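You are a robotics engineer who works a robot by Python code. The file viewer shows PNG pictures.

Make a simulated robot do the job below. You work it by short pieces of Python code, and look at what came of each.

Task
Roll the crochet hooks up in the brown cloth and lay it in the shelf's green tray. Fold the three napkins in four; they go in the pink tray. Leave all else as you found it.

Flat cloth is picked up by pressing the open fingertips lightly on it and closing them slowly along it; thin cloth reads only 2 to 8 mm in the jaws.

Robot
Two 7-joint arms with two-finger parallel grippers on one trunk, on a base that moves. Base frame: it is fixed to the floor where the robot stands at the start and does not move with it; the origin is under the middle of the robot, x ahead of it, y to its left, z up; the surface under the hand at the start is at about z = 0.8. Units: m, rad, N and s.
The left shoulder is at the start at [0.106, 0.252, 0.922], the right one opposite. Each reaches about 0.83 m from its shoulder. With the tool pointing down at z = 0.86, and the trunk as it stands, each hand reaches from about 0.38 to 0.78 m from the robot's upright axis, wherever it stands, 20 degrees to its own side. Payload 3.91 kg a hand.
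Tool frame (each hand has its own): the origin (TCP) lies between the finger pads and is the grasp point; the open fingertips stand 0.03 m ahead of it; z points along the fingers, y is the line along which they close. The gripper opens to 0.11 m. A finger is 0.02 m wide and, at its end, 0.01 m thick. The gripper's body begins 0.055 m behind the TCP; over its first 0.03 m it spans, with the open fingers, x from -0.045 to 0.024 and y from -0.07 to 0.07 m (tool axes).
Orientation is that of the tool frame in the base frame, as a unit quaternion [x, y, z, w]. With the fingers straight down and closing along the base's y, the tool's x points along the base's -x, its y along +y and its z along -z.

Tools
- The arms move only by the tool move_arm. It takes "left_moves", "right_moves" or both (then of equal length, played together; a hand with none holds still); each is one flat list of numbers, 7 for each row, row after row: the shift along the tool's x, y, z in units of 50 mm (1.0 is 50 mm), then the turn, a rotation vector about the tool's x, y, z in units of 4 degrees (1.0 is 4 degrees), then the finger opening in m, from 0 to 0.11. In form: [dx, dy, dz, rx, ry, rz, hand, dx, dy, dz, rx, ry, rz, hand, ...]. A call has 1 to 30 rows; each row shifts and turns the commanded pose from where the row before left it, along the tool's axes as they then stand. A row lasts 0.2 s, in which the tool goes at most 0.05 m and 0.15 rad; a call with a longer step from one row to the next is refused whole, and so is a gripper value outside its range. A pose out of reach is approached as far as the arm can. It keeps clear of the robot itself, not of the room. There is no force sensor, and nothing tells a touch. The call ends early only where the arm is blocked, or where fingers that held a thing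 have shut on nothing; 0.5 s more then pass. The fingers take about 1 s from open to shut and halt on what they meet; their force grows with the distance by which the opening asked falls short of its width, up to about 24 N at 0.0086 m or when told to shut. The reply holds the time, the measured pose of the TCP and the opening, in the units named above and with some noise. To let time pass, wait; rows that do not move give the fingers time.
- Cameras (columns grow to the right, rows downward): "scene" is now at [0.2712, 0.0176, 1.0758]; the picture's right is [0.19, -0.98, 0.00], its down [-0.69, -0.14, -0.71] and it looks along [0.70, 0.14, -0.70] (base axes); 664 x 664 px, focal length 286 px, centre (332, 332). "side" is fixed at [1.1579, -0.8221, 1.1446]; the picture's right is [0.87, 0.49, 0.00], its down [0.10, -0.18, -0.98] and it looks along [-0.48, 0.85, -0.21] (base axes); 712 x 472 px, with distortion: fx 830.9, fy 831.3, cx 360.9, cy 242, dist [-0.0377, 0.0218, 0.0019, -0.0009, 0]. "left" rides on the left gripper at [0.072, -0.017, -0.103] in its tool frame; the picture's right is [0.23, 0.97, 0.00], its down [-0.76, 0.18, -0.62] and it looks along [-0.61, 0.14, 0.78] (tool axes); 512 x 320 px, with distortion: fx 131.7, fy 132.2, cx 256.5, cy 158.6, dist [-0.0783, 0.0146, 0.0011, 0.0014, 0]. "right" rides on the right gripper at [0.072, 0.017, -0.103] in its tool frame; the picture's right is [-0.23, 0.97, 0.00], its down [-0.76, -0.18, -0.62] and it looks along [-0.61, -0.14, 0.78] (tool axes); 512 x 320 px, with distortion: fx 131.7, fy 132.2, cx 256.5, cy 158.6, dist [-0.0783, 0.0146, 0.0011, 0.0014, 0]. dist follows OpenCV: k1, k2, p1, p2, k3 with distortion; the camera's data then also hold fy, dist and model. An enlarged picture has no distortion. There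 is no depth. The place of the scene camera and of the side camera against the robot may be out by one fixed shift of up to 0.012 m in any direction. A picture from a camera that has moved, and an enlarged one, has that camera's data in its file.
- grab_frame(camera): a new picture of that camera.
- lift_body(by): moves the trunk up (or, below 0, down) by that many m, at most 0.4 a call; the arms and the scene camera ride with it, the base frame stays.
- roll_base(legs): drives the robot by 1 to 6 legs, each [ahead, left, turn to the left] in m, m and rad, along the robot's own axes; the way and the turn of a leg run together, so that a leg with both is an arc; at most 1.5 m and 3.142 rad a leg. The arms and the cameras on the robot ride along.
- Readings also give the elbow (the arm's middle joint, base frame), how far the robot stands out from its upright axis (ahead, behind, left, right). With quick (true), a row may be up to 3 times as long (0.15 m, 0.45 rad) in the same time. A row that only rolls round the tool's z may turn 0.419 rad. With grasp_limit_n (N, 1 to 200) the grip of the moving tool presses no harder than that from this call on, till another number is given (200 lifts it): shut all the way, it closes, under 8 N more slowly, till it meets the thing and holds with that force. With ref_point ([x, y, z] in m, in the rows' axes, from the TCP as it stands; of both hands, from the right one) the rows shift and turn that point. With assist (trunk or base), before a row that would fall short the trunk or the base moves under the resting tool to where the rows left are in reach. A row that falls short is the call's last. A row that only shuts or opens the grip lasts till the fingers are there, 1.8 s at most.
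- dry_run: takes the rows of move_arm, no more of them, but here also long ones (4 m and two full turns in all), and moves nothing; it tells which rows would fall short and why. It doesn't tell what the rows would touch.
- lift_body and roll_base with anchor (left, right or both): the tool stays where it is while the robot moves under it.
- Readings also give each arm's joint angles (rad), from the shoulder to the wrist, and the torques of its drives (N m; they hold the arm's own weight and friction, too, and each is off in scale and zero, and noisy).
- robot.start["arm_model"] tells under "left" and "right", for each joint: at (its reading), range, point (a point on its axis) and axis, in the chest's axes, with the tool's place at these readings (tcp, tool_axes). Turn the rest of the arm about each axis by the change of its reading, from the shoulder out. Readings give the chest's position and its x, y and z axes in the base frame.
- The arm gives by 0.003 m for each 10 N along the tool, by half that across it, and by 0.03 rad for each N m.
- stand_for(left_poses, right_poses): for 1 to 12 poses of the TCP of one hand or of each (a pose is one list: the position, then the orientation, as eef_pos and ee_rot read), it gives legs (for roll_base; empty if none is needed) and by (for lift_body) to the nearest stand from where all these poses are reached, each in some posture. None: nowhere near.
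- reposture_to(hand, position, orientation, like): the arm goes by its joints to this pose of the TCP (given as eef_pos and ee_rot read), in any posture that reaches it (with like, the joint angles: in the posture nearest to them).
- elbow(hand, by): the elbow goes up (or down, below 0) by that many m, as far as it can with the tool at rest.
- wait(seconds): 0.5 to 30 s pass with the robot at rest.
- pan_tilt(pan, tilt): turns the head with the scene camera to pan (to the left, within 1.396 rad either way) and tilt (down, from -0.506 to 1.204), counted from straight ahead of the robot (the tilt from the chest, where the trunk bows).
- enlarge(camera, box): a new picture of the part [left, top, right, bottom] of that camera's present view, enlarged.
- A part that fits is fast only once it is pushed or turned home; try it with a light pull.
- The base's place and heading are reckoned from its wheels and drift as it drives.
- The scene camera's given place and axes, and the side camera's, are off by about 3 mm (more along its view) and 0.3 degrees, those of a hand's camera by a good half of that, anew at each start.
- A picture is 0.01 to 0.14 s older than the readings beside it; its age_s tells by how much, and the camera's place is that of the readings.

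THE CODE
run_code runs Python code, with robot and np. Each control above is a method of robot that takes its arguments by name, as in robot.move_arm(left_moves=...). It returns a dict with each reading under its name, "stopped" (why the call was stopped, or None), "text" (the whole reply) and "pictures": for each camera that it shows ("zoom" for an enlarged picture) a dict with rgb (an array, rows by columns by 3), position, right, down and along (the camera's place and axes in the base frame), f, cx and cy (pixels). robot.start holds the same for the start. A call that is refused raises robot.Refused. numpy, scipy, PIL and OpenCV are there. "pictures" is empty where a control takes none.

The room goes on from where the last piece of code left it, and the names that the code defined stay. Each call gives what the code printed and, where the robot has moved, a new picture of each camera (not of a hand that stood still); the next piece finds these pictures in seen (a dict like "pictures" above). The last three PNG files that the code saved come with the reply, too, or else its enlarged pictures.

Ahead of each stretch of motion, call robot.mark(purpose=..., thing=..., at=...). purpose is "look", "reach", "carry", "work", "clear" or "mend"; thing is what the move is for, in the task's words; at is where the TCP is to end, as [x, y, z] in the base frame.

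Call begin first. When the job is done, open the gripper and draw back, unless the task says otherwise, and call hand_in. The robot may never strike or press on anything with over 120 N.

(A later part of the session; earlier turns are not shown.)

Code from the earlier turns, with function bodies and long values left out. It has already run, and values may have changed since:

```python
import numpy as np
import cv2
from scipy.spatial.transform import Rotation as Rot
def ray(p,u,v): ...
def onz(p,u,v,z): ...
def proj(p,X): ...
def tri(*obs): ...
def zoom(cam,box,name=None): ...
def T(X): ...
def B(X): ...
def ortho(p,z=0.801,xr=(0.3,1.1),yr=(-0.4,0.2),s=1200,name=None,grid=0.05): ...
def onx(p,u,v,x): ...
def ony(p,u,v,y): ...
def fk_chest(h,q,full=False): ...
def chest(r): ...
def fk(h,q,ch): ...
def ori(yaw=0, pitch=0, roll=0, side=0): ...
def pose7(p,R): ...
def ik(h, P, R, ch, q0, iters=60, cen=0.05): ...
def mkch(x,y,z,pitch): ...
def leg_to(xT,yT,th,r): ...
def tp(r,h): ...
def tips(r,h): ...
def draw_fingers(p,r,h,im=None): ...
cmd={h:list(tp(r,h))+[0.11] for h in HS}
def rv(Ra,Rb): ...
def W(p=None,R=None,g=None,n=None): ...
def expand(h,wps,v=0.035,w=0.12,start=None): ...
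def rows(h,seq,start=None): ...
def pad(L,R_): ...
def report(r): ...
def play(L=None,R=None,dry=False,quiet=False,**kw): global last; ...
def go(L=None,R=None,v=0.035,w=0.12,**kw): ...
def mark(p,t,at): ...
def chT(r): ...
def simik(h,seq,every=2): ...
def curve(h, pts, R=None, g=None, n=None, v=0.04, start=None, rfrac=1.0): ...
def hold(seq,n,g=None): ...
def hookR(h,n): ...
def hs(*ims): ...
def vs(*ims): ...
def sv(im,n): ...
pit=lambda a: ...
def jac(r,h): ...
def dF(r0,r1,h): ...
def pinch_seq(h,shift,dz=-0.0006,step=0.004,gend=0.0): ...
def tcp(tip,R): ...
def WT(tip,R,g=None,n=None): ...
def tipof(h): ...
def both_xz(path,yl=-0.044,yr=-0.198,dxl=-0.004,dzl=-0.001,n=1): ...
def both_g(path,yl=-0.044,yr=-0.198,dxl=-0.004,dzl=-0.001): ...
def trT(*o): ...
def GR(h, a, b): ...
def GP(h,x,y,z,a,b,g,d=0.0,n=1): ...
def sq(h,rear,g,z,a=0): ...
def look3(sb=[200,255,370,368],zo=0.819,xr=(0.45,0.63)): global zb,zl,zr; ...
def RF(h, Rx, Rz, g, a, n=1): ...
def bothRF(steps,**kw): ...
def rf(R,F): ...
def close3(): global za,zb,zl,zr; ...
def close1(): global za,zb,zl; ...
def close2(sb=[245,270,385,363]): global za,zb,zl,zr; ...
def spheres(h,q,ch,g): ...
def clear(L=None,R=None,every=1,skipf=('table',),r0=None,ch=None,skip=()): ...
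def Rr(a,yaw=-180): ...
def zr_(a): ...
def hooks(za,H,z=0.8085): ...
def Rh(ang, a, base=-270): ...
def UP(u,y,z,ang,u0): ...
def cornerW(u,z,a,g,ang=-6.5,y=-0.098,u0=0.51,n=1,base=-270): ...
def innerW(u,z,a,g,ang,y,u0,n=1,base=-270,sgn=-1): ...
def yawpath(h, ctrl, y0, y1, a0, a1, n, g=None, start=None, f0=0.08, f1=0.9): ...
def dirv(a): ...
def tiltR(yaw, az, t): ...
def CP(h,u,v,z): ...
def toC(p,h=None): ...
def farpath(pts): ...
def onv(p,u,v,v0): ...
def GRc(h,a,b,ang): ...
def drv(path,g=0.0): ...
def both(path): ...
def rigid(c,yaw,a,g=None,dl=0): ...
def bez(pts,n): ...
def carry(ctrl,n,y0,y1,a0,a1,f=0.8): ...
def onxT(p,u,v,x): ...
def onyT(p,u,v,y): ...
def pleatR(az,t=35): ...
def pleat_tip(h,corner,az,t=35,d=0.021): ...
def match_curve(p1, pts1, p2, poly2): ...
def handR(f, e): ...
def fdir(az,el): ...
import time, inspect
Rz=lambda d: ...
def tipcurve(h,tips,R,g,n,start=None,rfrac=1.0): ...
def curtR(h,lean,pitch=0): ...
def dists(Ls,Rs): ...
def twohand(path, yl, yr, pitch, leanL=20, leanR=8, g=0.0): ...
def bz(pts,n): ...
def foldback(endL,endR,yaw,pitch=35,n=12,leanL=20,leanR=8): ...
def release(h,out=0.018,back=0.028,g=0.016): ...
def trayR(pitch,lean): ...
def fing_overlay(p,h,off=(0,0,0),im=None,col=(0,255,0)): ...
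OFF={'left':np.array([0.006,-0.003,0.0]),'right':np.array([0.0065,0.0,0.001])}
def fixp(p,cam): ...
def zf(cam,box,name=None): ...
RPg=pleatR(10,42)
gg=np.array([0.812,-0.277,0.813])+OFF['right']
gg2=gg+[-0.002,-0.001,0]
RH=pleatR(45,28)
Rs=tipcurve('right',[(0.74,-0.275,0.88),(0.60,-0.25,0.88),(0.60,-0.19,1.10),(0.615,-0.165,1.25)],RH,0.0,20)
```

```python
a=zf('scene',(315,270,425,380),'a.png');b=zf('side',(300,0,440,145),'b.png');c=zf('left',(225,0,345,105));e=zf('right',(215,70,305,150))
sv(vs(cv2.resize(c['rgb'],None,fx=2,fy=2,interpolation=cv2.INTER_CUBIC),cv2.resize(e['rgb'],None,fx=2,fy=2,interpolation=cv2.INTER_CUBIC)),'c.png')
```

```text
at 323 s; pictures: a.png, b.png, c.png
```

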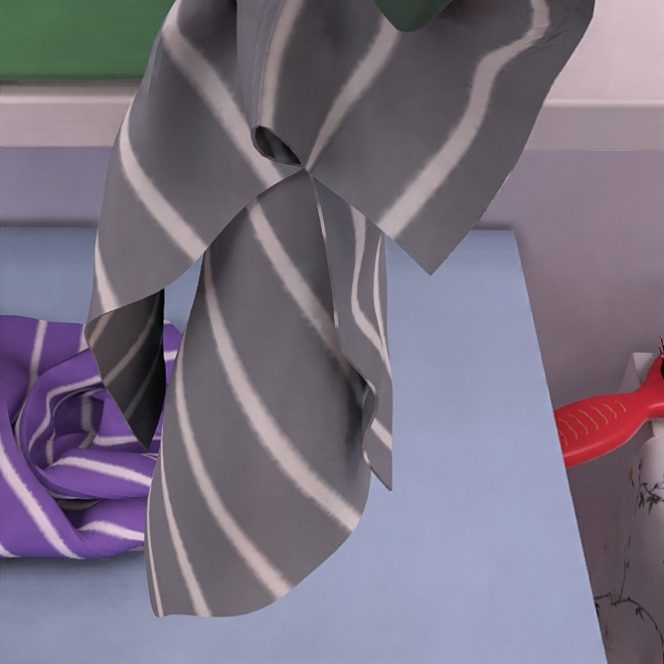

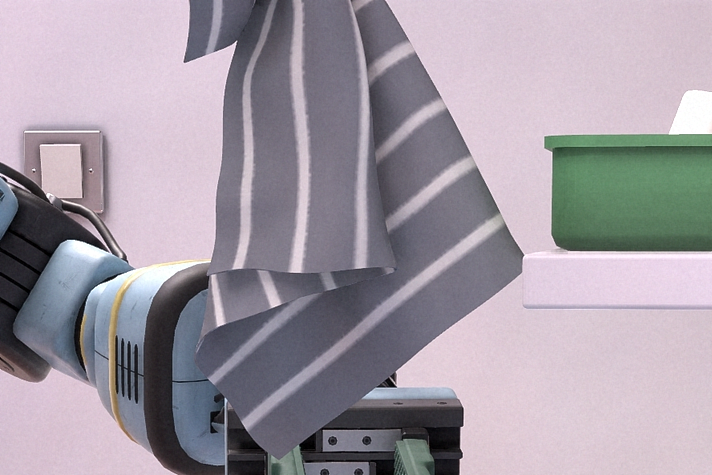

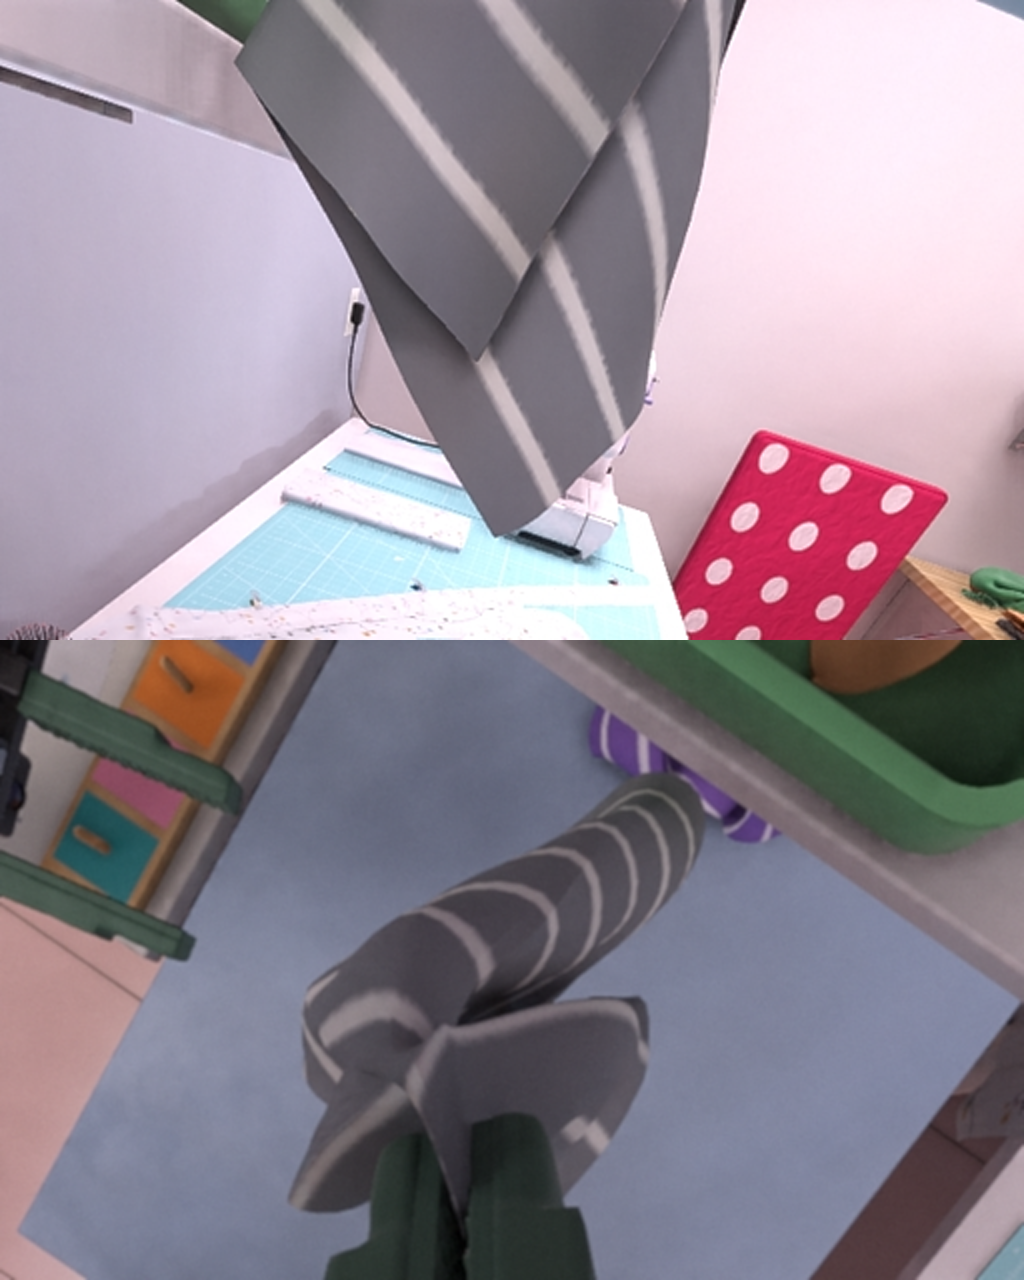

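```python
print('K1',trT((a,432,274),(b,184,62)));print('K2',trT((a,146,448),(c,239,179)));print('K3',trT((b,279,459),(c,249,268)));print('K4',trT((a,391,490),(b,208,275)))
print('hemA');_=match_curve(b,[(215,215),(222,130),(232,60)],a,[(391,490),(370,468),(363,450),(365,410),(366,380),(345,360),(335,320),(325,240),(310,175)])
print('hem bottom');_=match_curve(b,[(240,270),(300,273),(360,269),(393,270)],a,[(391,490),(392,440),(392,380),(388,330),(385,280),(385,235)])
print('next layer',trT((a,355,527),(b,217,325)),trT((a,285,595),(b,213,380)))
print(tipof('right'))
```

```text
K1 (array([ 0.5826, -0.1732,  1.2006]), [0.0009, 0.0009])
K2 (array([ 0.6277, -0.1221,  1.0902]), [0.0004, 0.0004])
K3 (array([ 0.6084, -0.1198,  1.0512]), [0.0021, 0.0021])
K4 (array([ 0.5913, -0.1761,  1.123 ]), [0.001, 0.001])
hemA
(215, 215) [365. 414.] [ 0.5935 -0.168   1.1456] [0.0001, 0.0001]
(222, 130) [334. 309.] [ 0.5948 -0.1582  1.177 ] [0.0, 0.0]
(232, 60) [317. 206.] [ 0.5978 -0.1527  1.2028] [0.0001, 0.0001]
hem bottom
(240, 270) [392. 433.] [ 0.6045 -0.1775  1.1255] [0.0001, 0.0001]
(300, 273) [391. 362.] [ 0.6275 -0.1798  1.1245] [0.0001, 0.0001]
(360, 269) [385. 288.] [ 0.6502 -0.1807  1.1261] [0.0, 0.0]
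(393, 270) [385. 254.] [ 0.6626 -0.1819  1.1257] [0.0, 0.0]
next layer (array([ 0.5939, -0.1703,  1.1046]), [0.0005, 0.0005]) (array([ 0.5894, -0.1553,  1.083 ]), [0.0006, 0.0006])
[ 0.615 -0.165  1.25 ]
at 323 s; pictures: none, as the robot has not moved
```

```python
print('s1',trT((a,160,612),(b,247,420)),trT((a,160,612),(c,275,251)))
print('s2',trT((a,205,613),(b,213,380)),trT((a,205,613),(c,311,218)))
K3=trT((b,279,459),(c,249,268))[0];print(K3,proj(a,B(K3)))
for y in(-0.115,-0.12,-0.125,-0.13): X=onyT(b,279,459,y);print(X,proj(a,B(X)),proj(c,B(X))*2,proj(e,B(X))*2)
_=match_curve(b,[(320,430),(360,400),(440,335)],c,[(249,268),(220,222),(185,145),(150,85),(118,32)])
```

```text
s1 (array([ 0.5971, -0.1255,  1.0652]), [0.0014, 0.0014]) (array([ 0.5957, -0.1257,  1.0639]), [0.0006, 0.0006])
s2 (array([ 0.5856, -0.1358,  1.0816]), [0.0011, 0.0011]) (array([ 0.5825, -0.1357,  1.0829]), [0.0009, 0.0009])
[ 0.6084 -0.1198  1.0512] [[135.3661 600.0779]]
[ 0.6095 -0.115   1.0497] [[116.942  599.8482]] [[485.3059 546.7151]] [[421.0118 433.7918]]
[ 0.6102 -0.12    1.0502] [[135.8805 596.5541]] [[484.4198 539.6145]] [[434.128  440.1282]]
[ 0.611  -0.125   1.0506] [[154.8057 593.2623]] [[483.5604 532.7275]] [[447.2806 446.4821]]
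[ 0.6118 -0.13    1.051 ] [[173.7175 589.9728]] [[482.7264 526.0444]] [[460.4697 452.8537]]
(320, 430) [222. 225.] [ 0.6306 -0.1466  1.0639] [0.0001, 0.0001]
(360, 400) [205. 189.] [ 0.648  -0.1616  1.0766] [0.0, 0.0]
(440, 335) [170. 119.] [ 0.6794 -0.172   1.1018] [0.0001, 0.0001]
at 323 s; pictures: none, as the robot has not moved
```

```python
K3=np.array([0.609,-0.124,1.051]);t0=tipof('right')-OFF['right']
rot=88;t1=np.array([0.652,-0.125,1.275]);n=14
RH2=Rz(rot)@cmd['right'][1]
Rs=tipcurve('right',[(0.615,-0.14,1.265),t1],RH2,0.0,n)
Kp=t1-OFF['right']+Rz(rot)@(K3-t0);print(Kp)
LG2=handR(fdir(-80,40),dirv(190))
Ls=tipcurve('left',[Kp+OFF['left']-0.12*LG2[:,2]+[0,0.02,0.02],Kp+OFF['left']-0.04*LG2[:,2]+0.005*LG2[:,0]],LG2,0.04,n)
clear(Ls,Rs);play(Ls,Rs,dry=True)
```

```text
[ 0.6045 -0.1231  1.076 ]
{('left', 'pegs'): (np.float64(0.02), 12, 'wrist')} jointmargin {'left': np.float64(0.52), 'right': np.float64(0.38)}
14 rows: every row is in reach
at 323 s; pictures: scene, side
```

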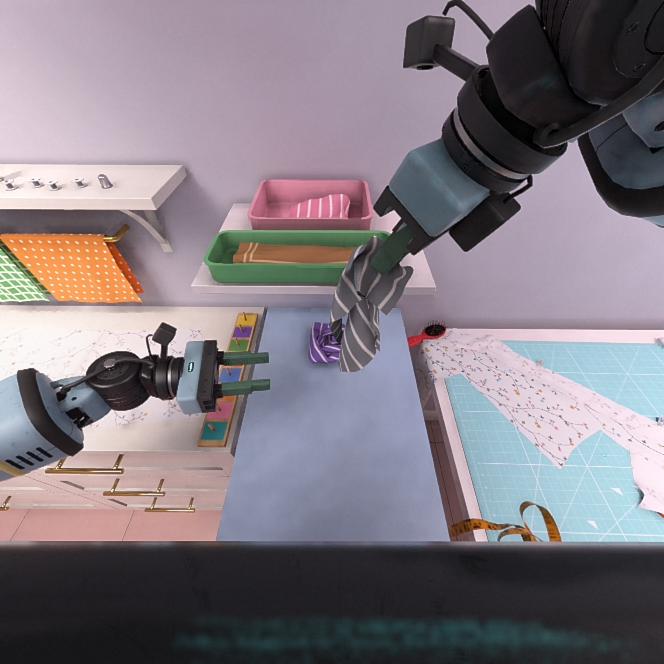

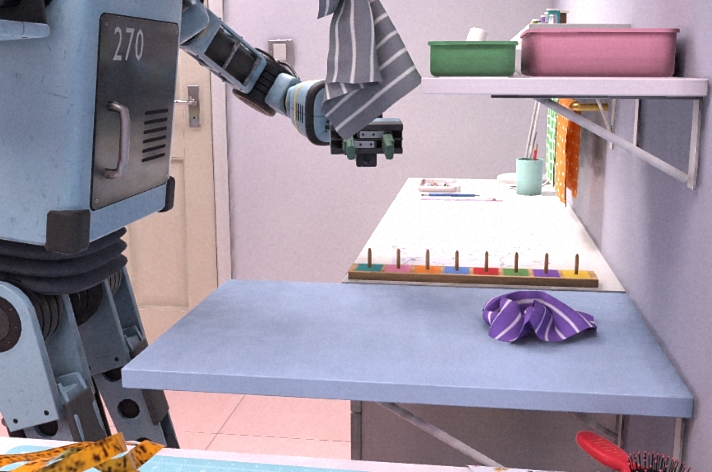

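```python
t1=np.array([0.650,-0.145,1.30])
Rs=tipcurve('right',[(0.612,-0.15,1.28),t1],RH2,0.0,n)
Kp=t1-OFF['right']+Rz(rot)@(K3-t0);print(Kp)
Ls=tipcurve('left',[Kp+OFF['left']-0.10*LG2[:,2]+[0,0.02,0.02],Kp+OFF['left']-0.04*LG2[:,2]+0.005*LG2[:,0]],LG2,0.04,n)
clear(Ls,Rs)
mark('reach','grey napkin',Ls[-1][0])
r=play(Ls,Rs)
time.sleep(2.5)
a=zf('scene',(280,260,420,400),'a.png');b=zf('side',(280,20,430,170),'b.png');c=zf('left',(190,50,330,170),'c.png')
```

```text
[ 0.6025 -0.1431  1.101 ]
{} jointmargin {'left': np.float64(0.52), 'right': np.float64(0.34)}
l P [ 0.5979 -0.09    1.06  ] err [-0.7  0.1  0.2] rot0.5 g 0.0409 q [ 0.26  0.36 -0.68  1.75 -0.3   0.9  -2.18] elb [0.33 0.24 0.95]
r P [ 0.6606 -0.1565  1.3251] err [ 1.  -1.2 -1.4] rot0.6 g 0.0025 q [ 1.93  0.34 -1.21  1.36 -0.94  1.84 -1.05] elb [ 0.57 -0.45  1.35]
at 327 s; pictures: scene, right, left, side, a.png, b.png, c.png
```

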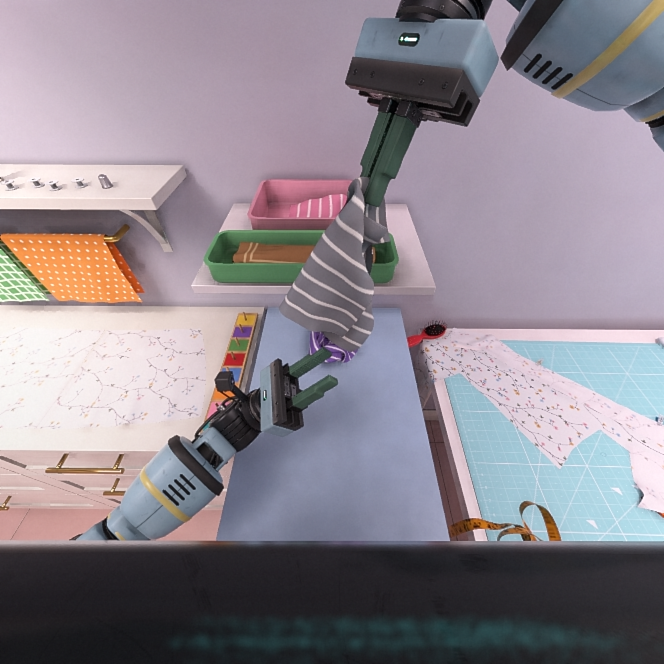

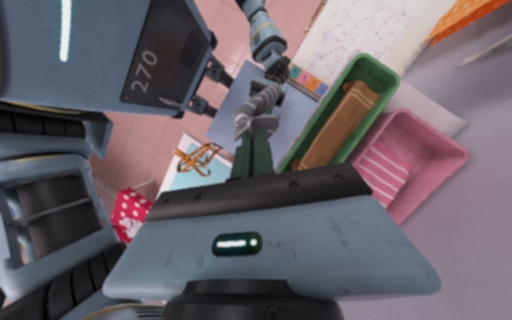

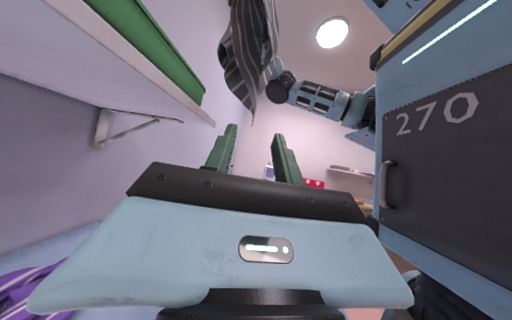

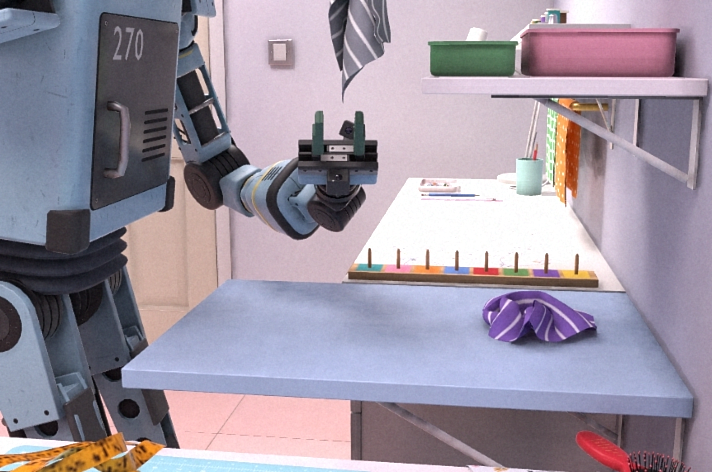

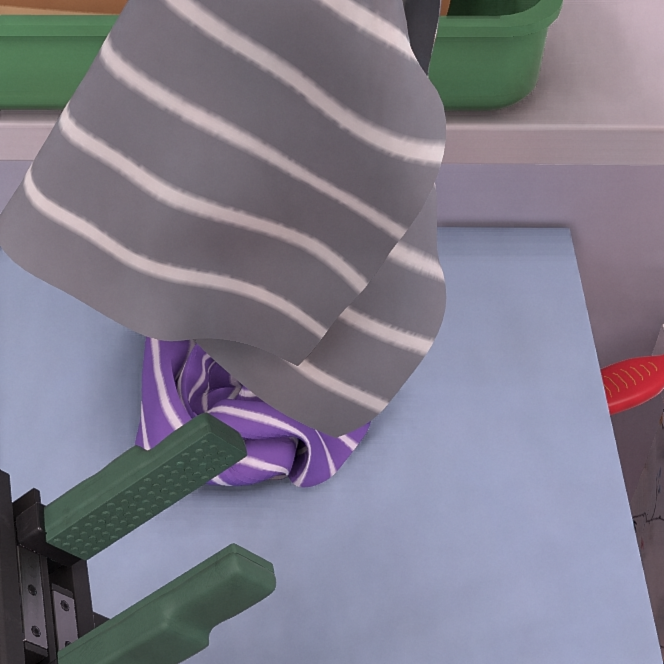

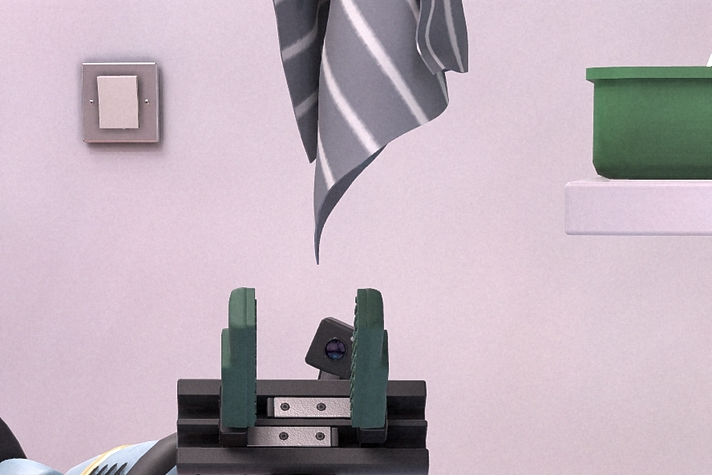

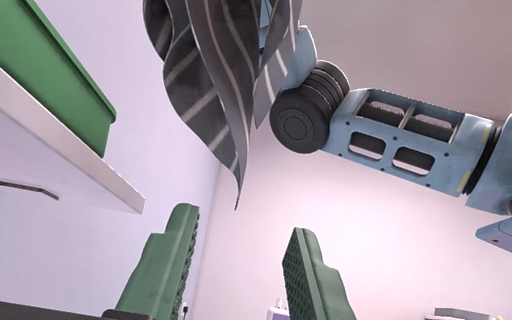

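```python
print(trT((a,340,437),(b,318,265)),trT((a,340,437),(c,236,210)))
print('K2',trT((a,298,366),(b,312,163)))
_=match_curve(a,[(385,406),(430,347),(441,280)],b,[(318,265),(315,210),(318,170),(330,180),(377,150),(425,120),(448,105)])
_=match_curve(a,[(290,417),(240,385),(200,345)],c,[(236,210),(241,190),(247,165),(245,130),(222,95),(200,50),(185,10)])
print(tipof('left')-OFF['left'])
```

```text
(array([ 0.6082, -0.14  ,  1.0977]), [0.001, 0.001]) (array([ 0.6064, -0.1398,  1.0996]), [0.0007, 0.0007])
K2 (array([ 0.6035, -0.1258,  1.1376]), [0.0012, 0.0012])
(385, 406) [317. 240.] [ 0.6106 -0.1534  1.1087] [0.0, 0.0]
(430, 347) [318. 176.] [ 0.6128 -0.1647  1.1336] [0.0001, 0.0001]
(441, 280) [367. 156.] [ 0.6328 -0.169   1.141 ] [0.0001, 0.0001]
(290, 417) [243. 180.] [ 0.6042 -0.1243  1.1112] [0.0, 0.0]
(240, 385) [246. 139.] [ 0.6051 -0.1094  1.1251] [0.0, 0.0]
(200, 345) [228. 105.] [ 0.6137 -0.0977  1.1328] [0.0001, 0.0001]
[ 0.5967 -0.1097  1.0791]
at 327 s; pictures: none, as the robot has not moved
```

```python
K=np.array([0.607,-0.140,1.098])+OFF['left']+[0.001,0,0]
gl=K+0.023*LG2[:,2]+0.006*LG2[:,0]
Ls=tipcurve('left',[gl-0.035*LG2[:,2],gl],LG2,0.032,4);Ls+=hold(Ls,1,0.0)
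clear(Ls,None)
mark('reach','grey napkin',Ls[-1][0])
r=play(Ls,None)
a=zf('scene',(290,280,410,400),'a.png');b=zf('side',(280,20,430,170),'b.png');c=zf('left',(190,70,330,190),'c.png')
```

```text
{} jointmargin {'left': np.float64(0.6)}
l P [ 0.6116 -0.133   1.0987] err [-0.8  0.9  0.6] rot0.4 g 0.0017 q [ 0.36  0.29 -0.74  1.78 -0.32  0.76 -2.15] elb [0.36 0.22 0.95]
r P [ 0.6605 -0.1565  1.326 ] err [ 0.9 -1.2 -0.5] rot0.6 g 0.0025 q [ 1.94  0.34 -1.2   1.36 -0.94  1.84 -1.05] elb [ 0.57 -0.45  1.35]
at 330 s; pictures: scene, left, side, a.png, b.png, c.png
```

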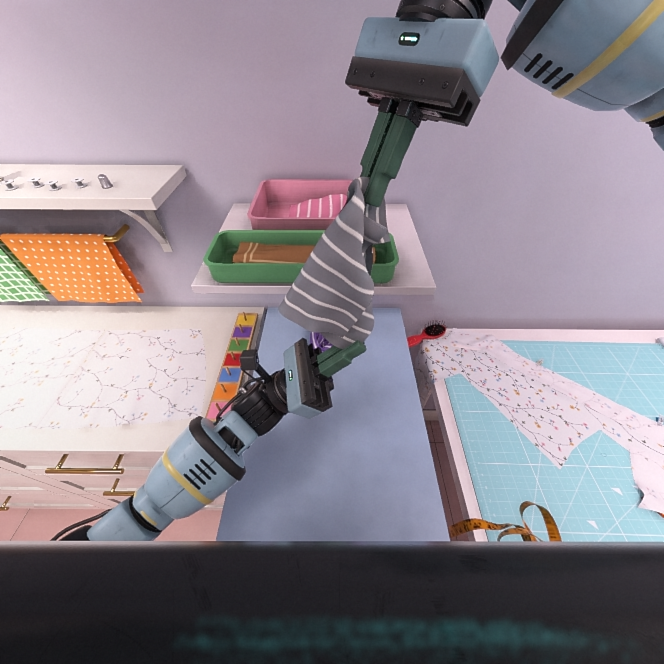

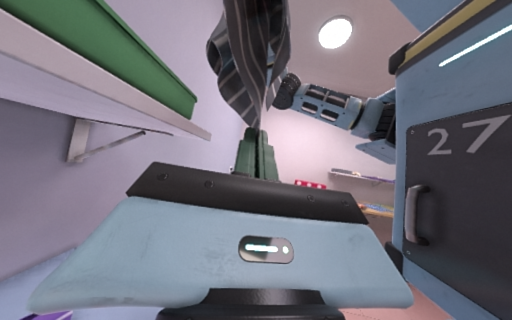

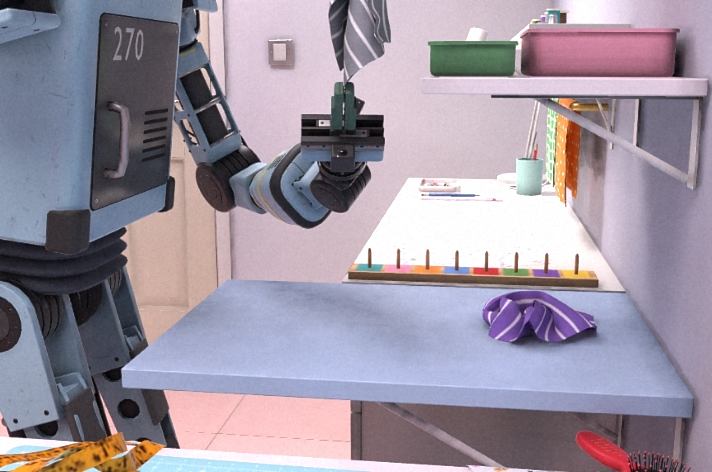

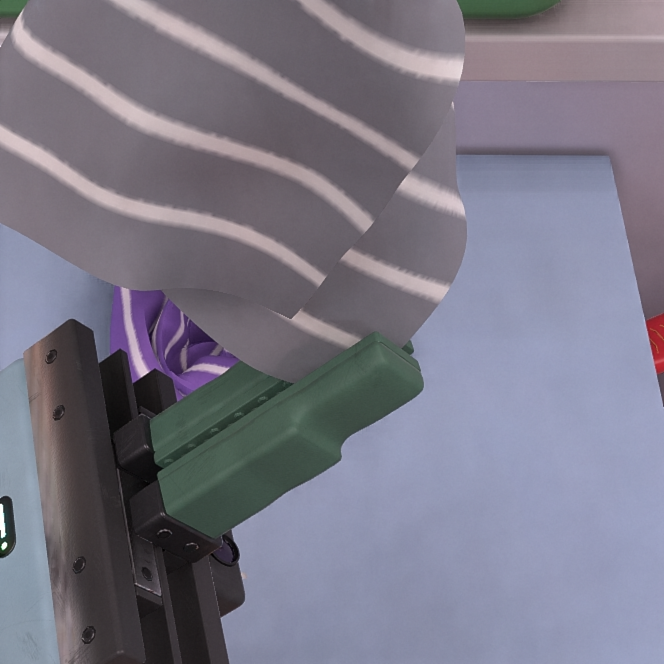

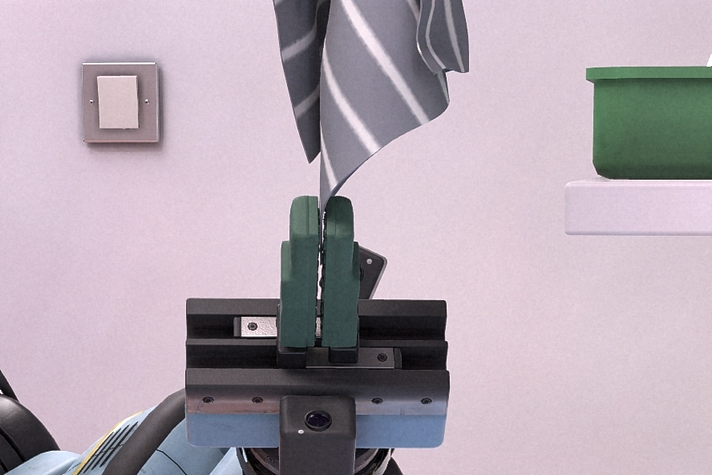

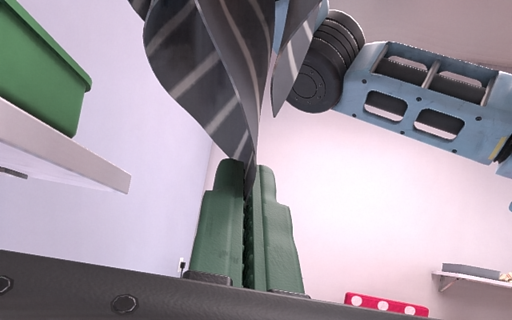

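```python
from scipy.spatial.transform import RotationSpline
from scipy.interpolate import CubicSpline
def spl(h,keys,n,start=None):
    # keys: (row, tip, R); eased at both ends
    P0,R0,g0=start or cmd[h]
    ts=np.array([0]+[k[0] for k in keys],float);tips=np.array([P0+0.03*R0[:,2]]+[k[1] for k in keys],float)
    Rs_=Rot.from_matrix([R0]+[k[2] for k in keys])
    v0=0.5*(tips[1]-tips[0])/(ts[1]-ts[0]);v1=0.5*(tips[-1]-tips[-2])/(ts[-1]-ts[-2])
    cs=CubicSpline(ts,tips,bc_type=((1,v0),(1,v1)));rs=RotationSpline(ts,Rs_)
    out=[]
    for i in range(1,n+1):
        t=min(i,ts[-1]);R_=rs(t).as_matrix();out.append((tcp(cs(t),R_),R_,g0))
    return out
def setg(seq,f): return [(p,R_,f(i)) for i,(p,R_,g) in enumerate(seq)]
def steps(h,S):
    S=[tuple(cmd[h])]+S;print(h,'max step',round(max(np.linalg.norm(a[0]-b[0]) for a,b in zip(S,S[1:])),3),'rot',round(max(np.linalg.norm(rv(a[1],b[1])) for a,b in zip(S,S[1:])),3))
def hangR(al,lean=22): return tiltR(al-180,al,lean)
print(hangR(165)[:,0],hangR(270,20)-curtR('left',20))
n=22
RG=handR(fdir(95,-3),dirv(5))
Ls=spl('left',[(7,(0.612,-0.12,1.135),handR(fdir(-82,-8),dirv(188))),(14,(0.618,-0.09,1.16),handR(fdir(-110,-52),dirv(150))),(22,(0.63,-0.085,1.17),hangR(170))],n)
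Rs=spl('right',[(7,(0.62,-0.275,1.21),handR(fdir(110,-38),dirv(22))),(14,(0.59,-0.27,1.09),handR(fdir(100,-15),dirv(10))),(22,(0.578,-0.225,1.025),RG)],n)
Rs=setg(Rs,lambda i:0.0 if i<6 else 0.045)
steps('left',Ls);steps('right',Rs);dists(Ls,Rs);clear(Ls,Rs);play(Ls,Rs,dry=True)
```

```text
[-0.8956  0.24    0.3746] [[-0.  0. -0.]
 [ 0.  0.  0.]
 [-0.  0.  0.]]
left max step 0.009 rot 0.17
right max step 0.029 rot 0.083
[0.176 0.167 0.159 0.156 0.158 0.165 0.172 0.179 0.184 0.187 0.19  0.192 0.193 0.195 0.197 0.199 0.201 0.202 0.204 0.205 0.206 0.208]
{('left', 'green'): (np.float64(0.037), 9, 'body')} jointmargin {'left': np.float64(0.29), 'right': np.float64(0.3)}
22 rows: every row is in reach
at 330 s; pictures: scene, side
```

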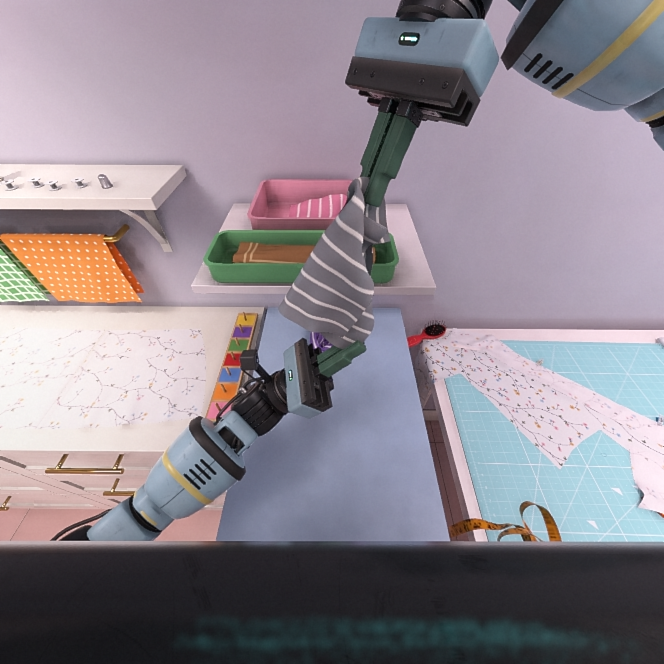

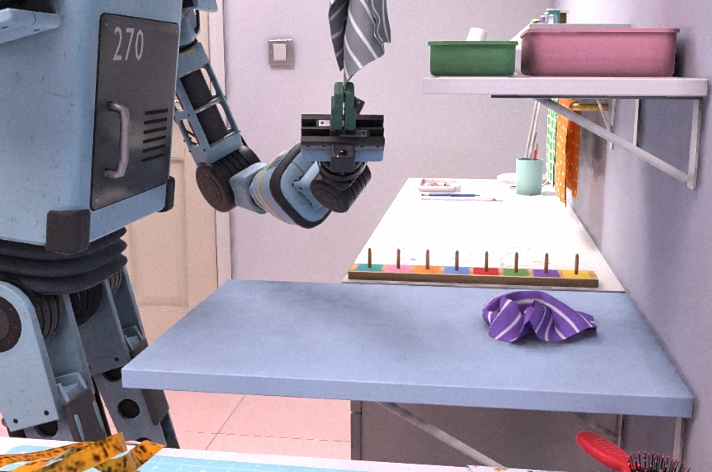

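```python
n=26
Ls=spl('left',[(8,(0.612,-0.12,1.135),handR(fdir(-82,-8),dirv(188))),(16,(0.618,-0.09,1.16),handR(fdir(-110,-52),dirv(150))),(26,(0.63,-0.085,1.17),hangR(170))],n)
Rs=spl('right',[(8,(0.62,-0.268,1.205),handR(fdir(110,-38),dirv(22))),(16,(0.59,-0.27,1.09),handR(fdir(100,-15),dirv(10))),(26,(0.578,-0.23,1.025),RG)],n)
Rs=setg(Rs,lambda i:0.0 if i<6 else 0.045)
steps('left',Ls);steps('right',Rs);dists(Ls,Rs);clear(Ls,Rs)
mark('work','grey napkin',Ls[-1][0])
r=play(Ls,Rs)
time.sleep(2.5)
a=zf('scene',(250,270,430,450),'a.png');b=zf('side',(230,20,470,280),'b.png');e=zf('right',(170,20,350,180),'c.png')
```

```text
left max step 0.008 rot 0.135
right max step 0.025 rot 0.073
[0.177 0.168 0.159 0.153 0.151 0.152 0.157 0.164 0.17  0.175 0.18  0.184 0.187 0.19  0.193 0.195 0.198 0.2   0.202 0.204 0.205 0.206 0.208 0.209
 0.21  0.212]
{('left', 'green'): (np.float64(0.036), 11, 'body')} jointmargin {'left': np.float64(0.29), 'right': np.float64(0.3)}
l P [ 0.6405 -0.0862  1.1984] err [-0.6  0.8  0.6] rot0.3 g 0.0017 q [ 2.18  0.17 -1.91  1.43 -0.74  1.64 -2.2 ] elb [0.56 0.17 1.41]
r P [ 0.5825 -0.2615  1.0265] err [ 1.9 -1.6 -0.1] rot0.5 g 0.0448 q [ 0.74  1.09 -1.1   1.93 -0.41  0.87 -1.82] elb [ 0.38 -0.65  1.12]
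at 339 s; pictures: scene, right, left, side, a.png, b.png, c.png
```

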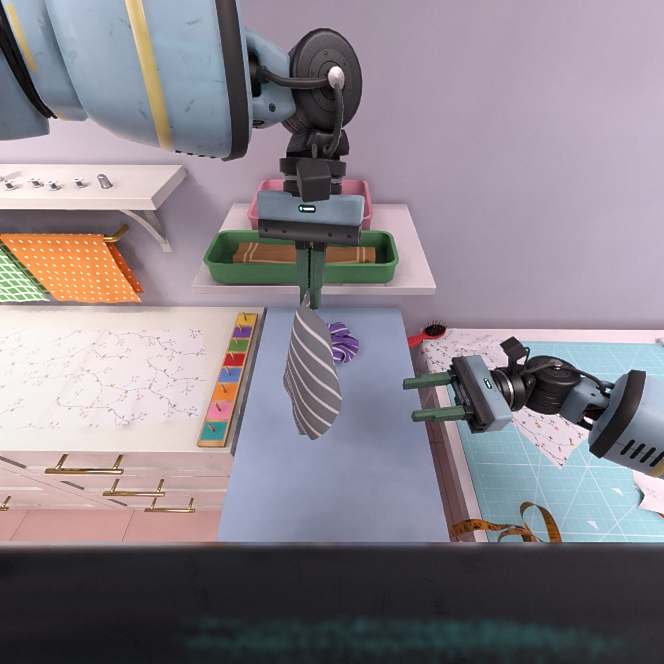

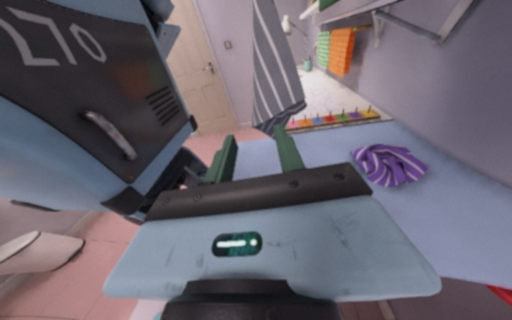

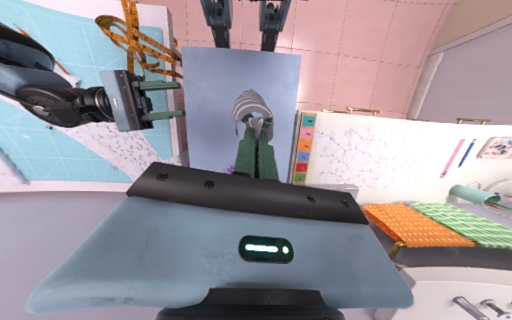

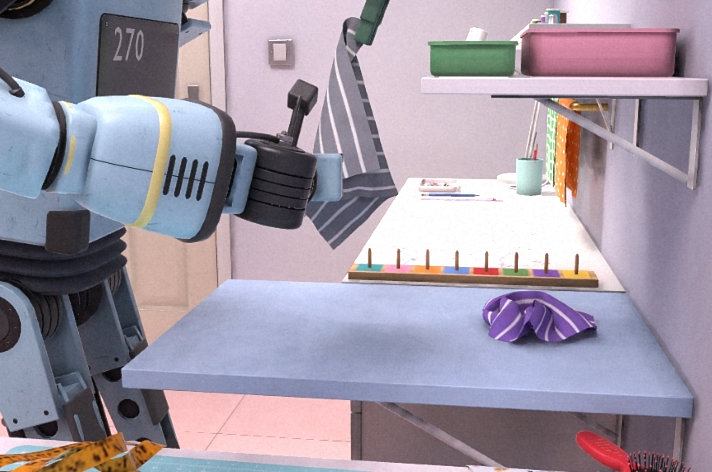

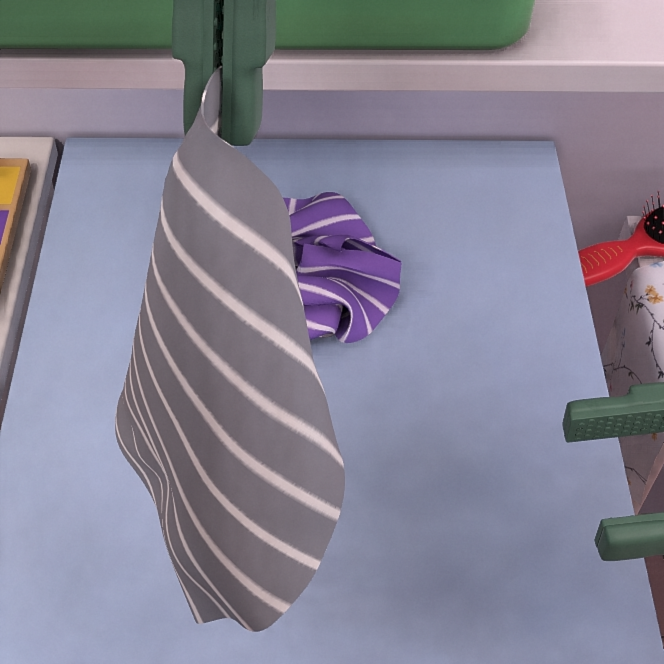

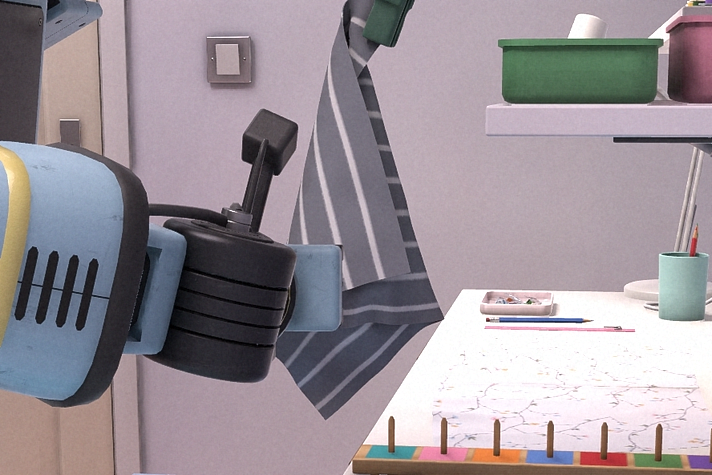

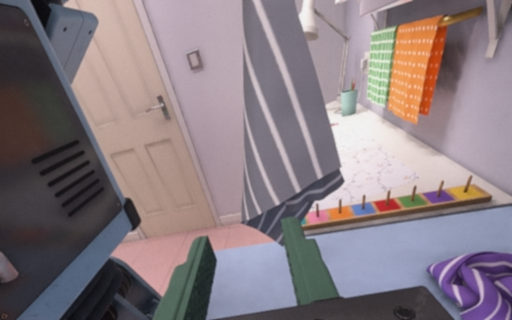

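```python
b=zf('side',(310,120,410,220),'b.png');e=zf('right',(240,50,320,135));c=zf('left',(215,80,295,150))
sv(vs(cv2.resize(c['rgb'],None,fx=2,fy=2,interpolation=cv2.INTER_CUBIC),cv2.resize(e['rgb'],None,fx=2,fy=2,interpolation=cv2.INTER_CUBIC)),'c.png')
```

```text
at 339 s; pictures: b.png, c.png
```

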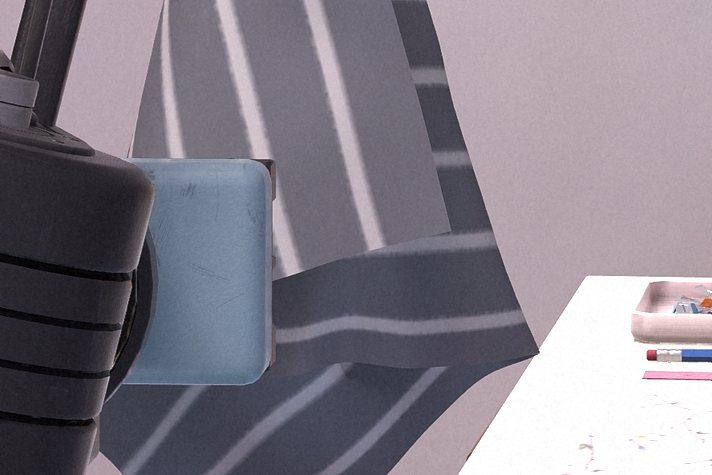

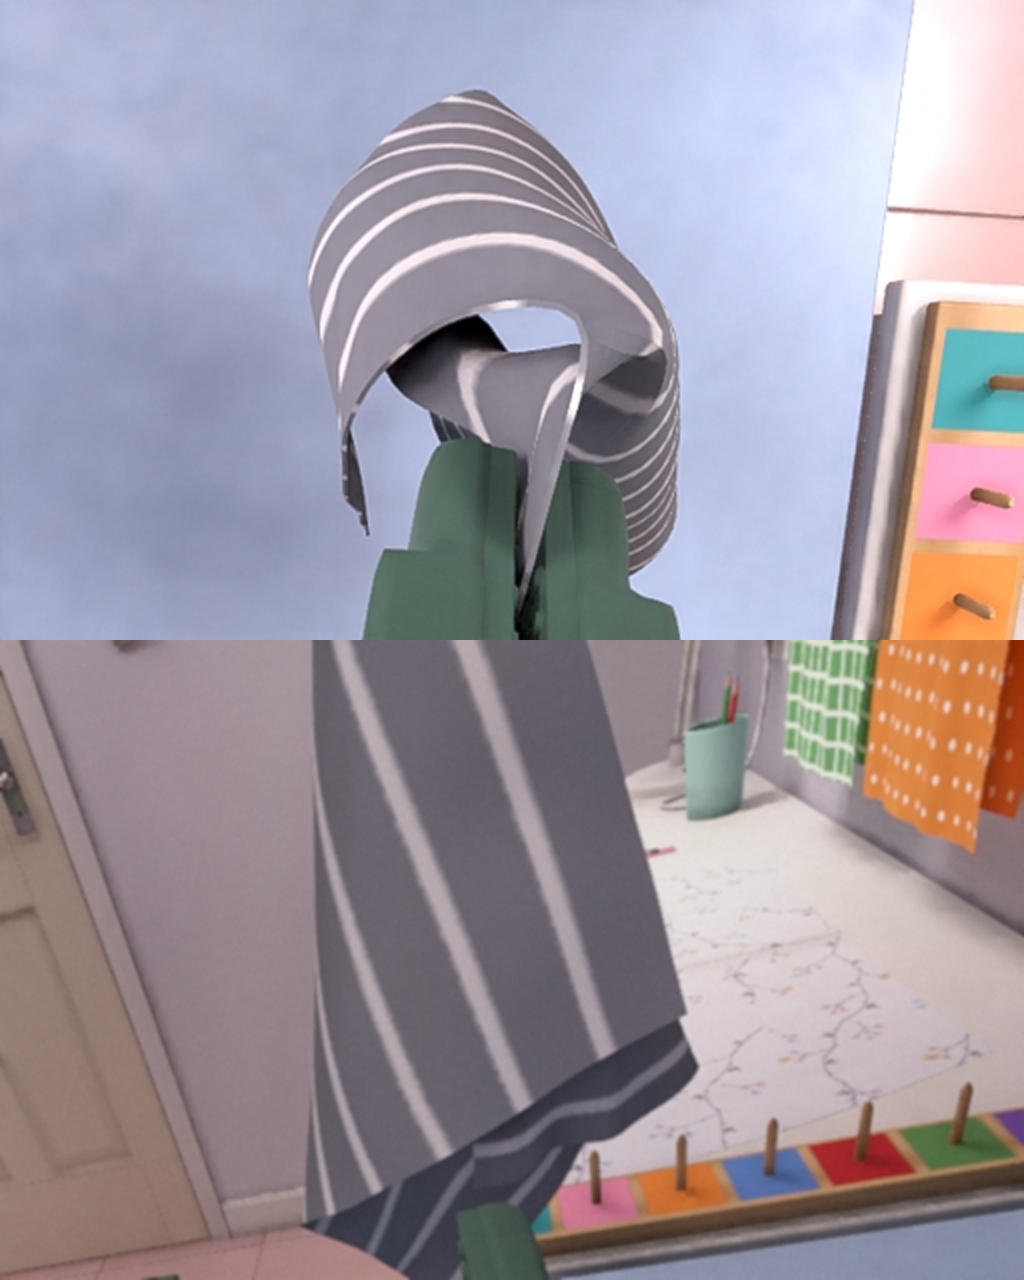

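```python
print(trT((b,451,232),(c,184,267)),trT((e,343,187),(c,184,267)),trT((b,451,232),(e,343,187)))
_=match_curve(b,[(376,250),(292,275)],c,[(184,267),(180,235),(176,215),(165,180),(156,140)])
print(trT((b,376,250),(e,302,208)),trT((b,292,275),(e,260,235)))
print('C4',trT((b,539,353),(e,349,215)),'bottom',onyT(zf('side',(230,20,470,280)),326,419,-0.08))
for t1,al,lean in [((0.56,-0.085,1.17),120,22),((0.56,-0.085,1.17),100,22),((0.56,-0.085,1.17),85,22),((0.54,-0.06,1.17),85,22),((0.6,-0.06,1.17),85,22)]:
    Ls=tipcurve('left',[t1],hangR(al,lean),0.0,12);print(t1,al,np.round(clear(Ls,None)['left'],2));play(Ls,None,dry=True)
```

```text
(array([ 0.6505, -0.1096,  1.0118]), [0.0027, 0.0027]) (array([ 0.6493, -0.1101,  1.0127]), [0.0016, 0.0016]) (array([ 0.6524, -0.1045,  1.0112]), [0.0005, 0.0005])
(376, 250) [180. 237.] [ 0.6325 -0.1121  1.0072] [0.0001, 0.0001]
(292, 275) [169. 192.] [ 0.6099 -0.1184  1.0006] [0.0, 0.0]
(array([ 0.6315, -0.1082,  1.0061]), [0.0008, 0.0008]) (array([ 0.6088, -0.1175,  0.9999]), [0.0011, 0.0011])
C4 (array([ 0.6707, -0.0349,  0.9666]), [0.0011, 0.0011]) bottom [ 0.5854 -0.08    0.8951]
{} jointmargin {'left': np.float64(0.23)}
(0.56, -0.085, 1.17) 120 [ 2.15  0.11 -1.71  1.71 -0.95  1.77 -2.65]
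12 rows: every row is in reach
{} jointmargin {'left': np.float64(0.1)}
(0.56, -0.085, 1.17) 100 [ 2.13  0.09 -1.65  1.77 -1.07  1.83 -2.9 ]
12 rows: every row is in reach
left row 11 unreach 0.006
{} jointmargin {'left': np.float64(0.0)}
(0.56, -0.085, 1.17) 85 [ 1.95  0.09 -1.46  1.84 -1.25  2.01 -3.  ]
12 rows: every row is in reach
{} jointmargin {'left': np.float64(0.0)}
(0.54, -0.06, 1.17) 85 [ 2.05  0.16 -1.53  1.96 -1.16  1.91 -3.  ]
12 rows: every row is in reach
left row 9 unreach 0.007
left row 10 unreach 0.024
left row 11 unreach 0.038
{} jointmargin {'left': np.float64(0.0)}
(0.6, -0.06, 1.17) 85 [ 1.94  0.17 -1.47  1.85 -1.31  2.01 -3.  ]
12 rows: left hand would fall short: row 11, 12 (row 11: joint 6, 7 at its end (1 is at the shoulder); short by 0.002 m and 0.105 rad; another posture of the arm reaches the last pose; with assist the robot looks for a place from which the rows are in reach)
at 339 s; pictures: scene, side, 735_zoom.png
```

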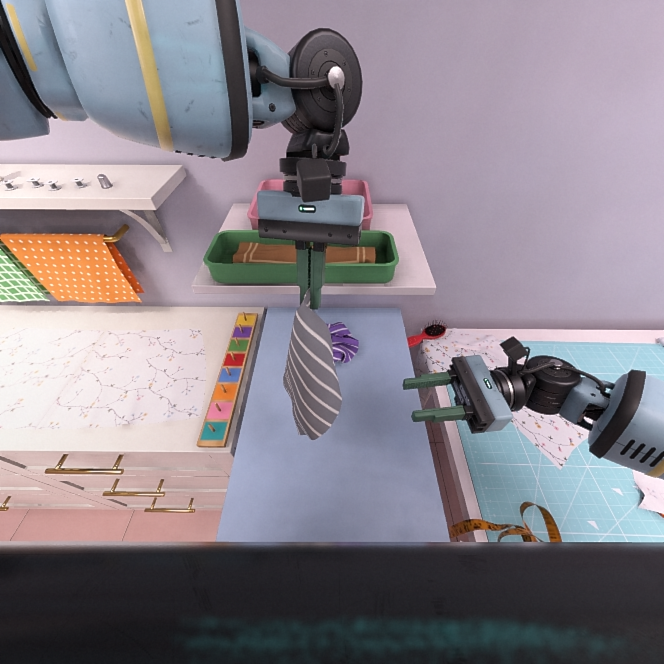

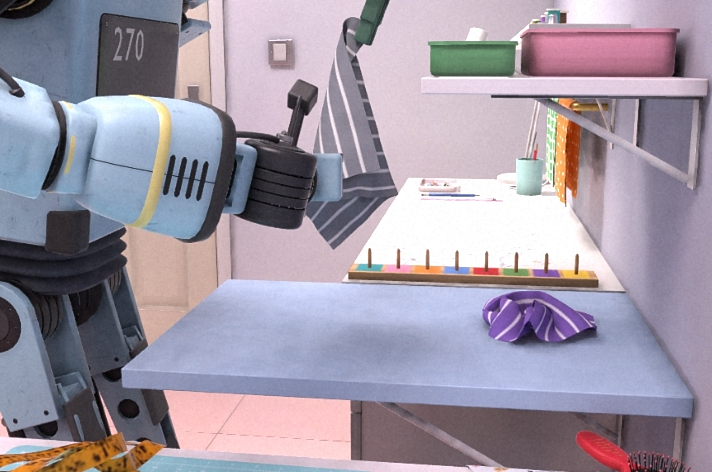

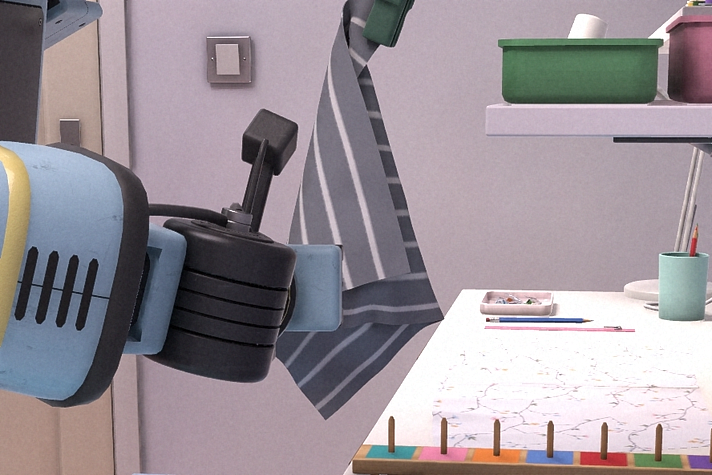

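```python
C2=np.array([0.651,-0.108,1.0115]);t0=tipof('left')-OFF['left'];rot=-72;t1=np.array([0.56,-0.085,1.17]);n=11
Ls=tipcurve('left',[t1],hangR(170+rot),0.0,n)
Kp=t1-OFF['left']+Rz(rot)@(C2-t0);print(Kp)
RG=handR(fdir(113,-3),dirv(23))
Rs=tipcurve('right',[Kp+OFF['right']-0.04*RG[:,2]+[0,0,0.005]],RG,0.04,n)
steps('left',Ls);clear(Ls,Rs);play(Ls,Rs,dry=True)
```

```text
[ 0.5376 -0.1157  1.0115]
left max step 0.009 rot 0.137
{} jointmargin {'left': np.float64(0.08), 'right': np.float64(0.58)}
11 rows: every row is in reach
at 339 s; pictures: scene, side
```

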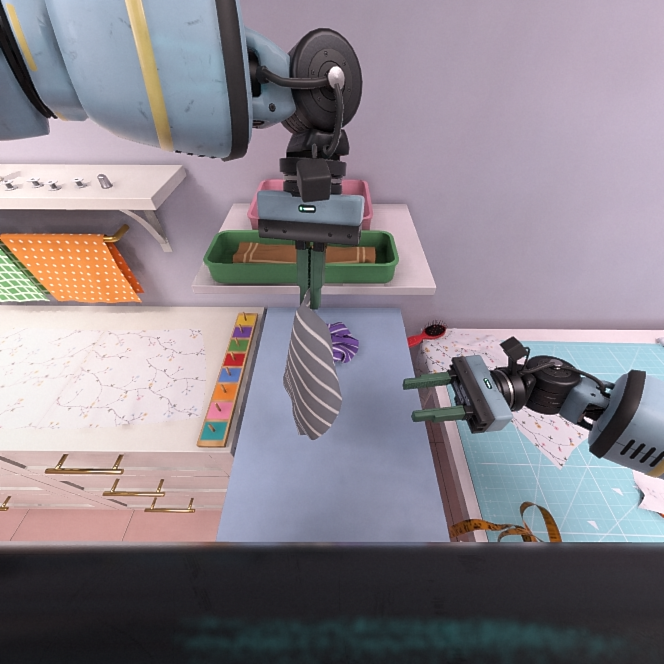

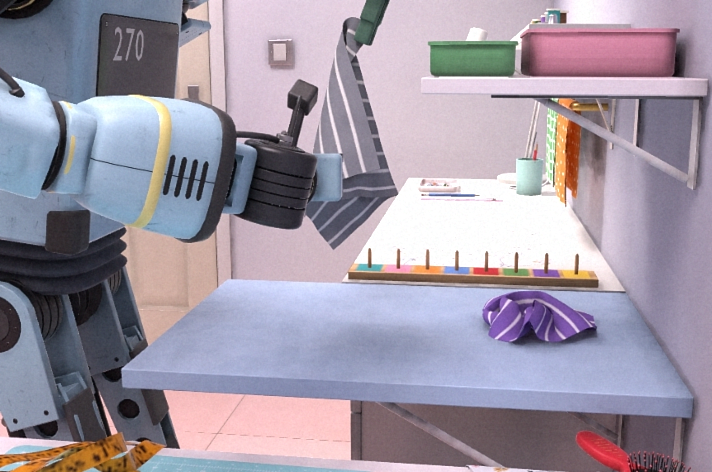

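```python
mark('reach','grey napkin',Rs[-1][0])
r=play(Ls,Rs)
time.sleep(2.5)
a=zf('scene',(280,350,400,470),'a.png');e=zf('right',(195,50,315,150));c=zf('left',(205,80,305,170))
sv(vs(cv2.resize(c['rgb'],None,fx=2,fy=2,interpolation=cv2.INTER_CUBIC),cv2.resize(e['rgb'],None,fx=2,fy=2,interpolation=cv2.INTER_CUBIC)),'c.png')
```

```text
l P [ 0.5615 -0.095   1.1976] err [-0.1  1.1 -0.2] rot0.4 g 0.0017 q [ 2.2   0.09 -1.72  1.78 -1.02  1.76 -2.97] elb [0.55 0.14 1.42]
r P [ 0.5725 -0.1813  1.0212] err [ 1.  -1.2  0. ] rot0.3 g 0.0417 q [ 0.91  0.8  -1.24  1.79 -0.55  1.04 -1.7 ] elb [ 0.45 -0.58  1.09]
at 344 s; pictures: scene, right, left, side, a.png, c.png
```

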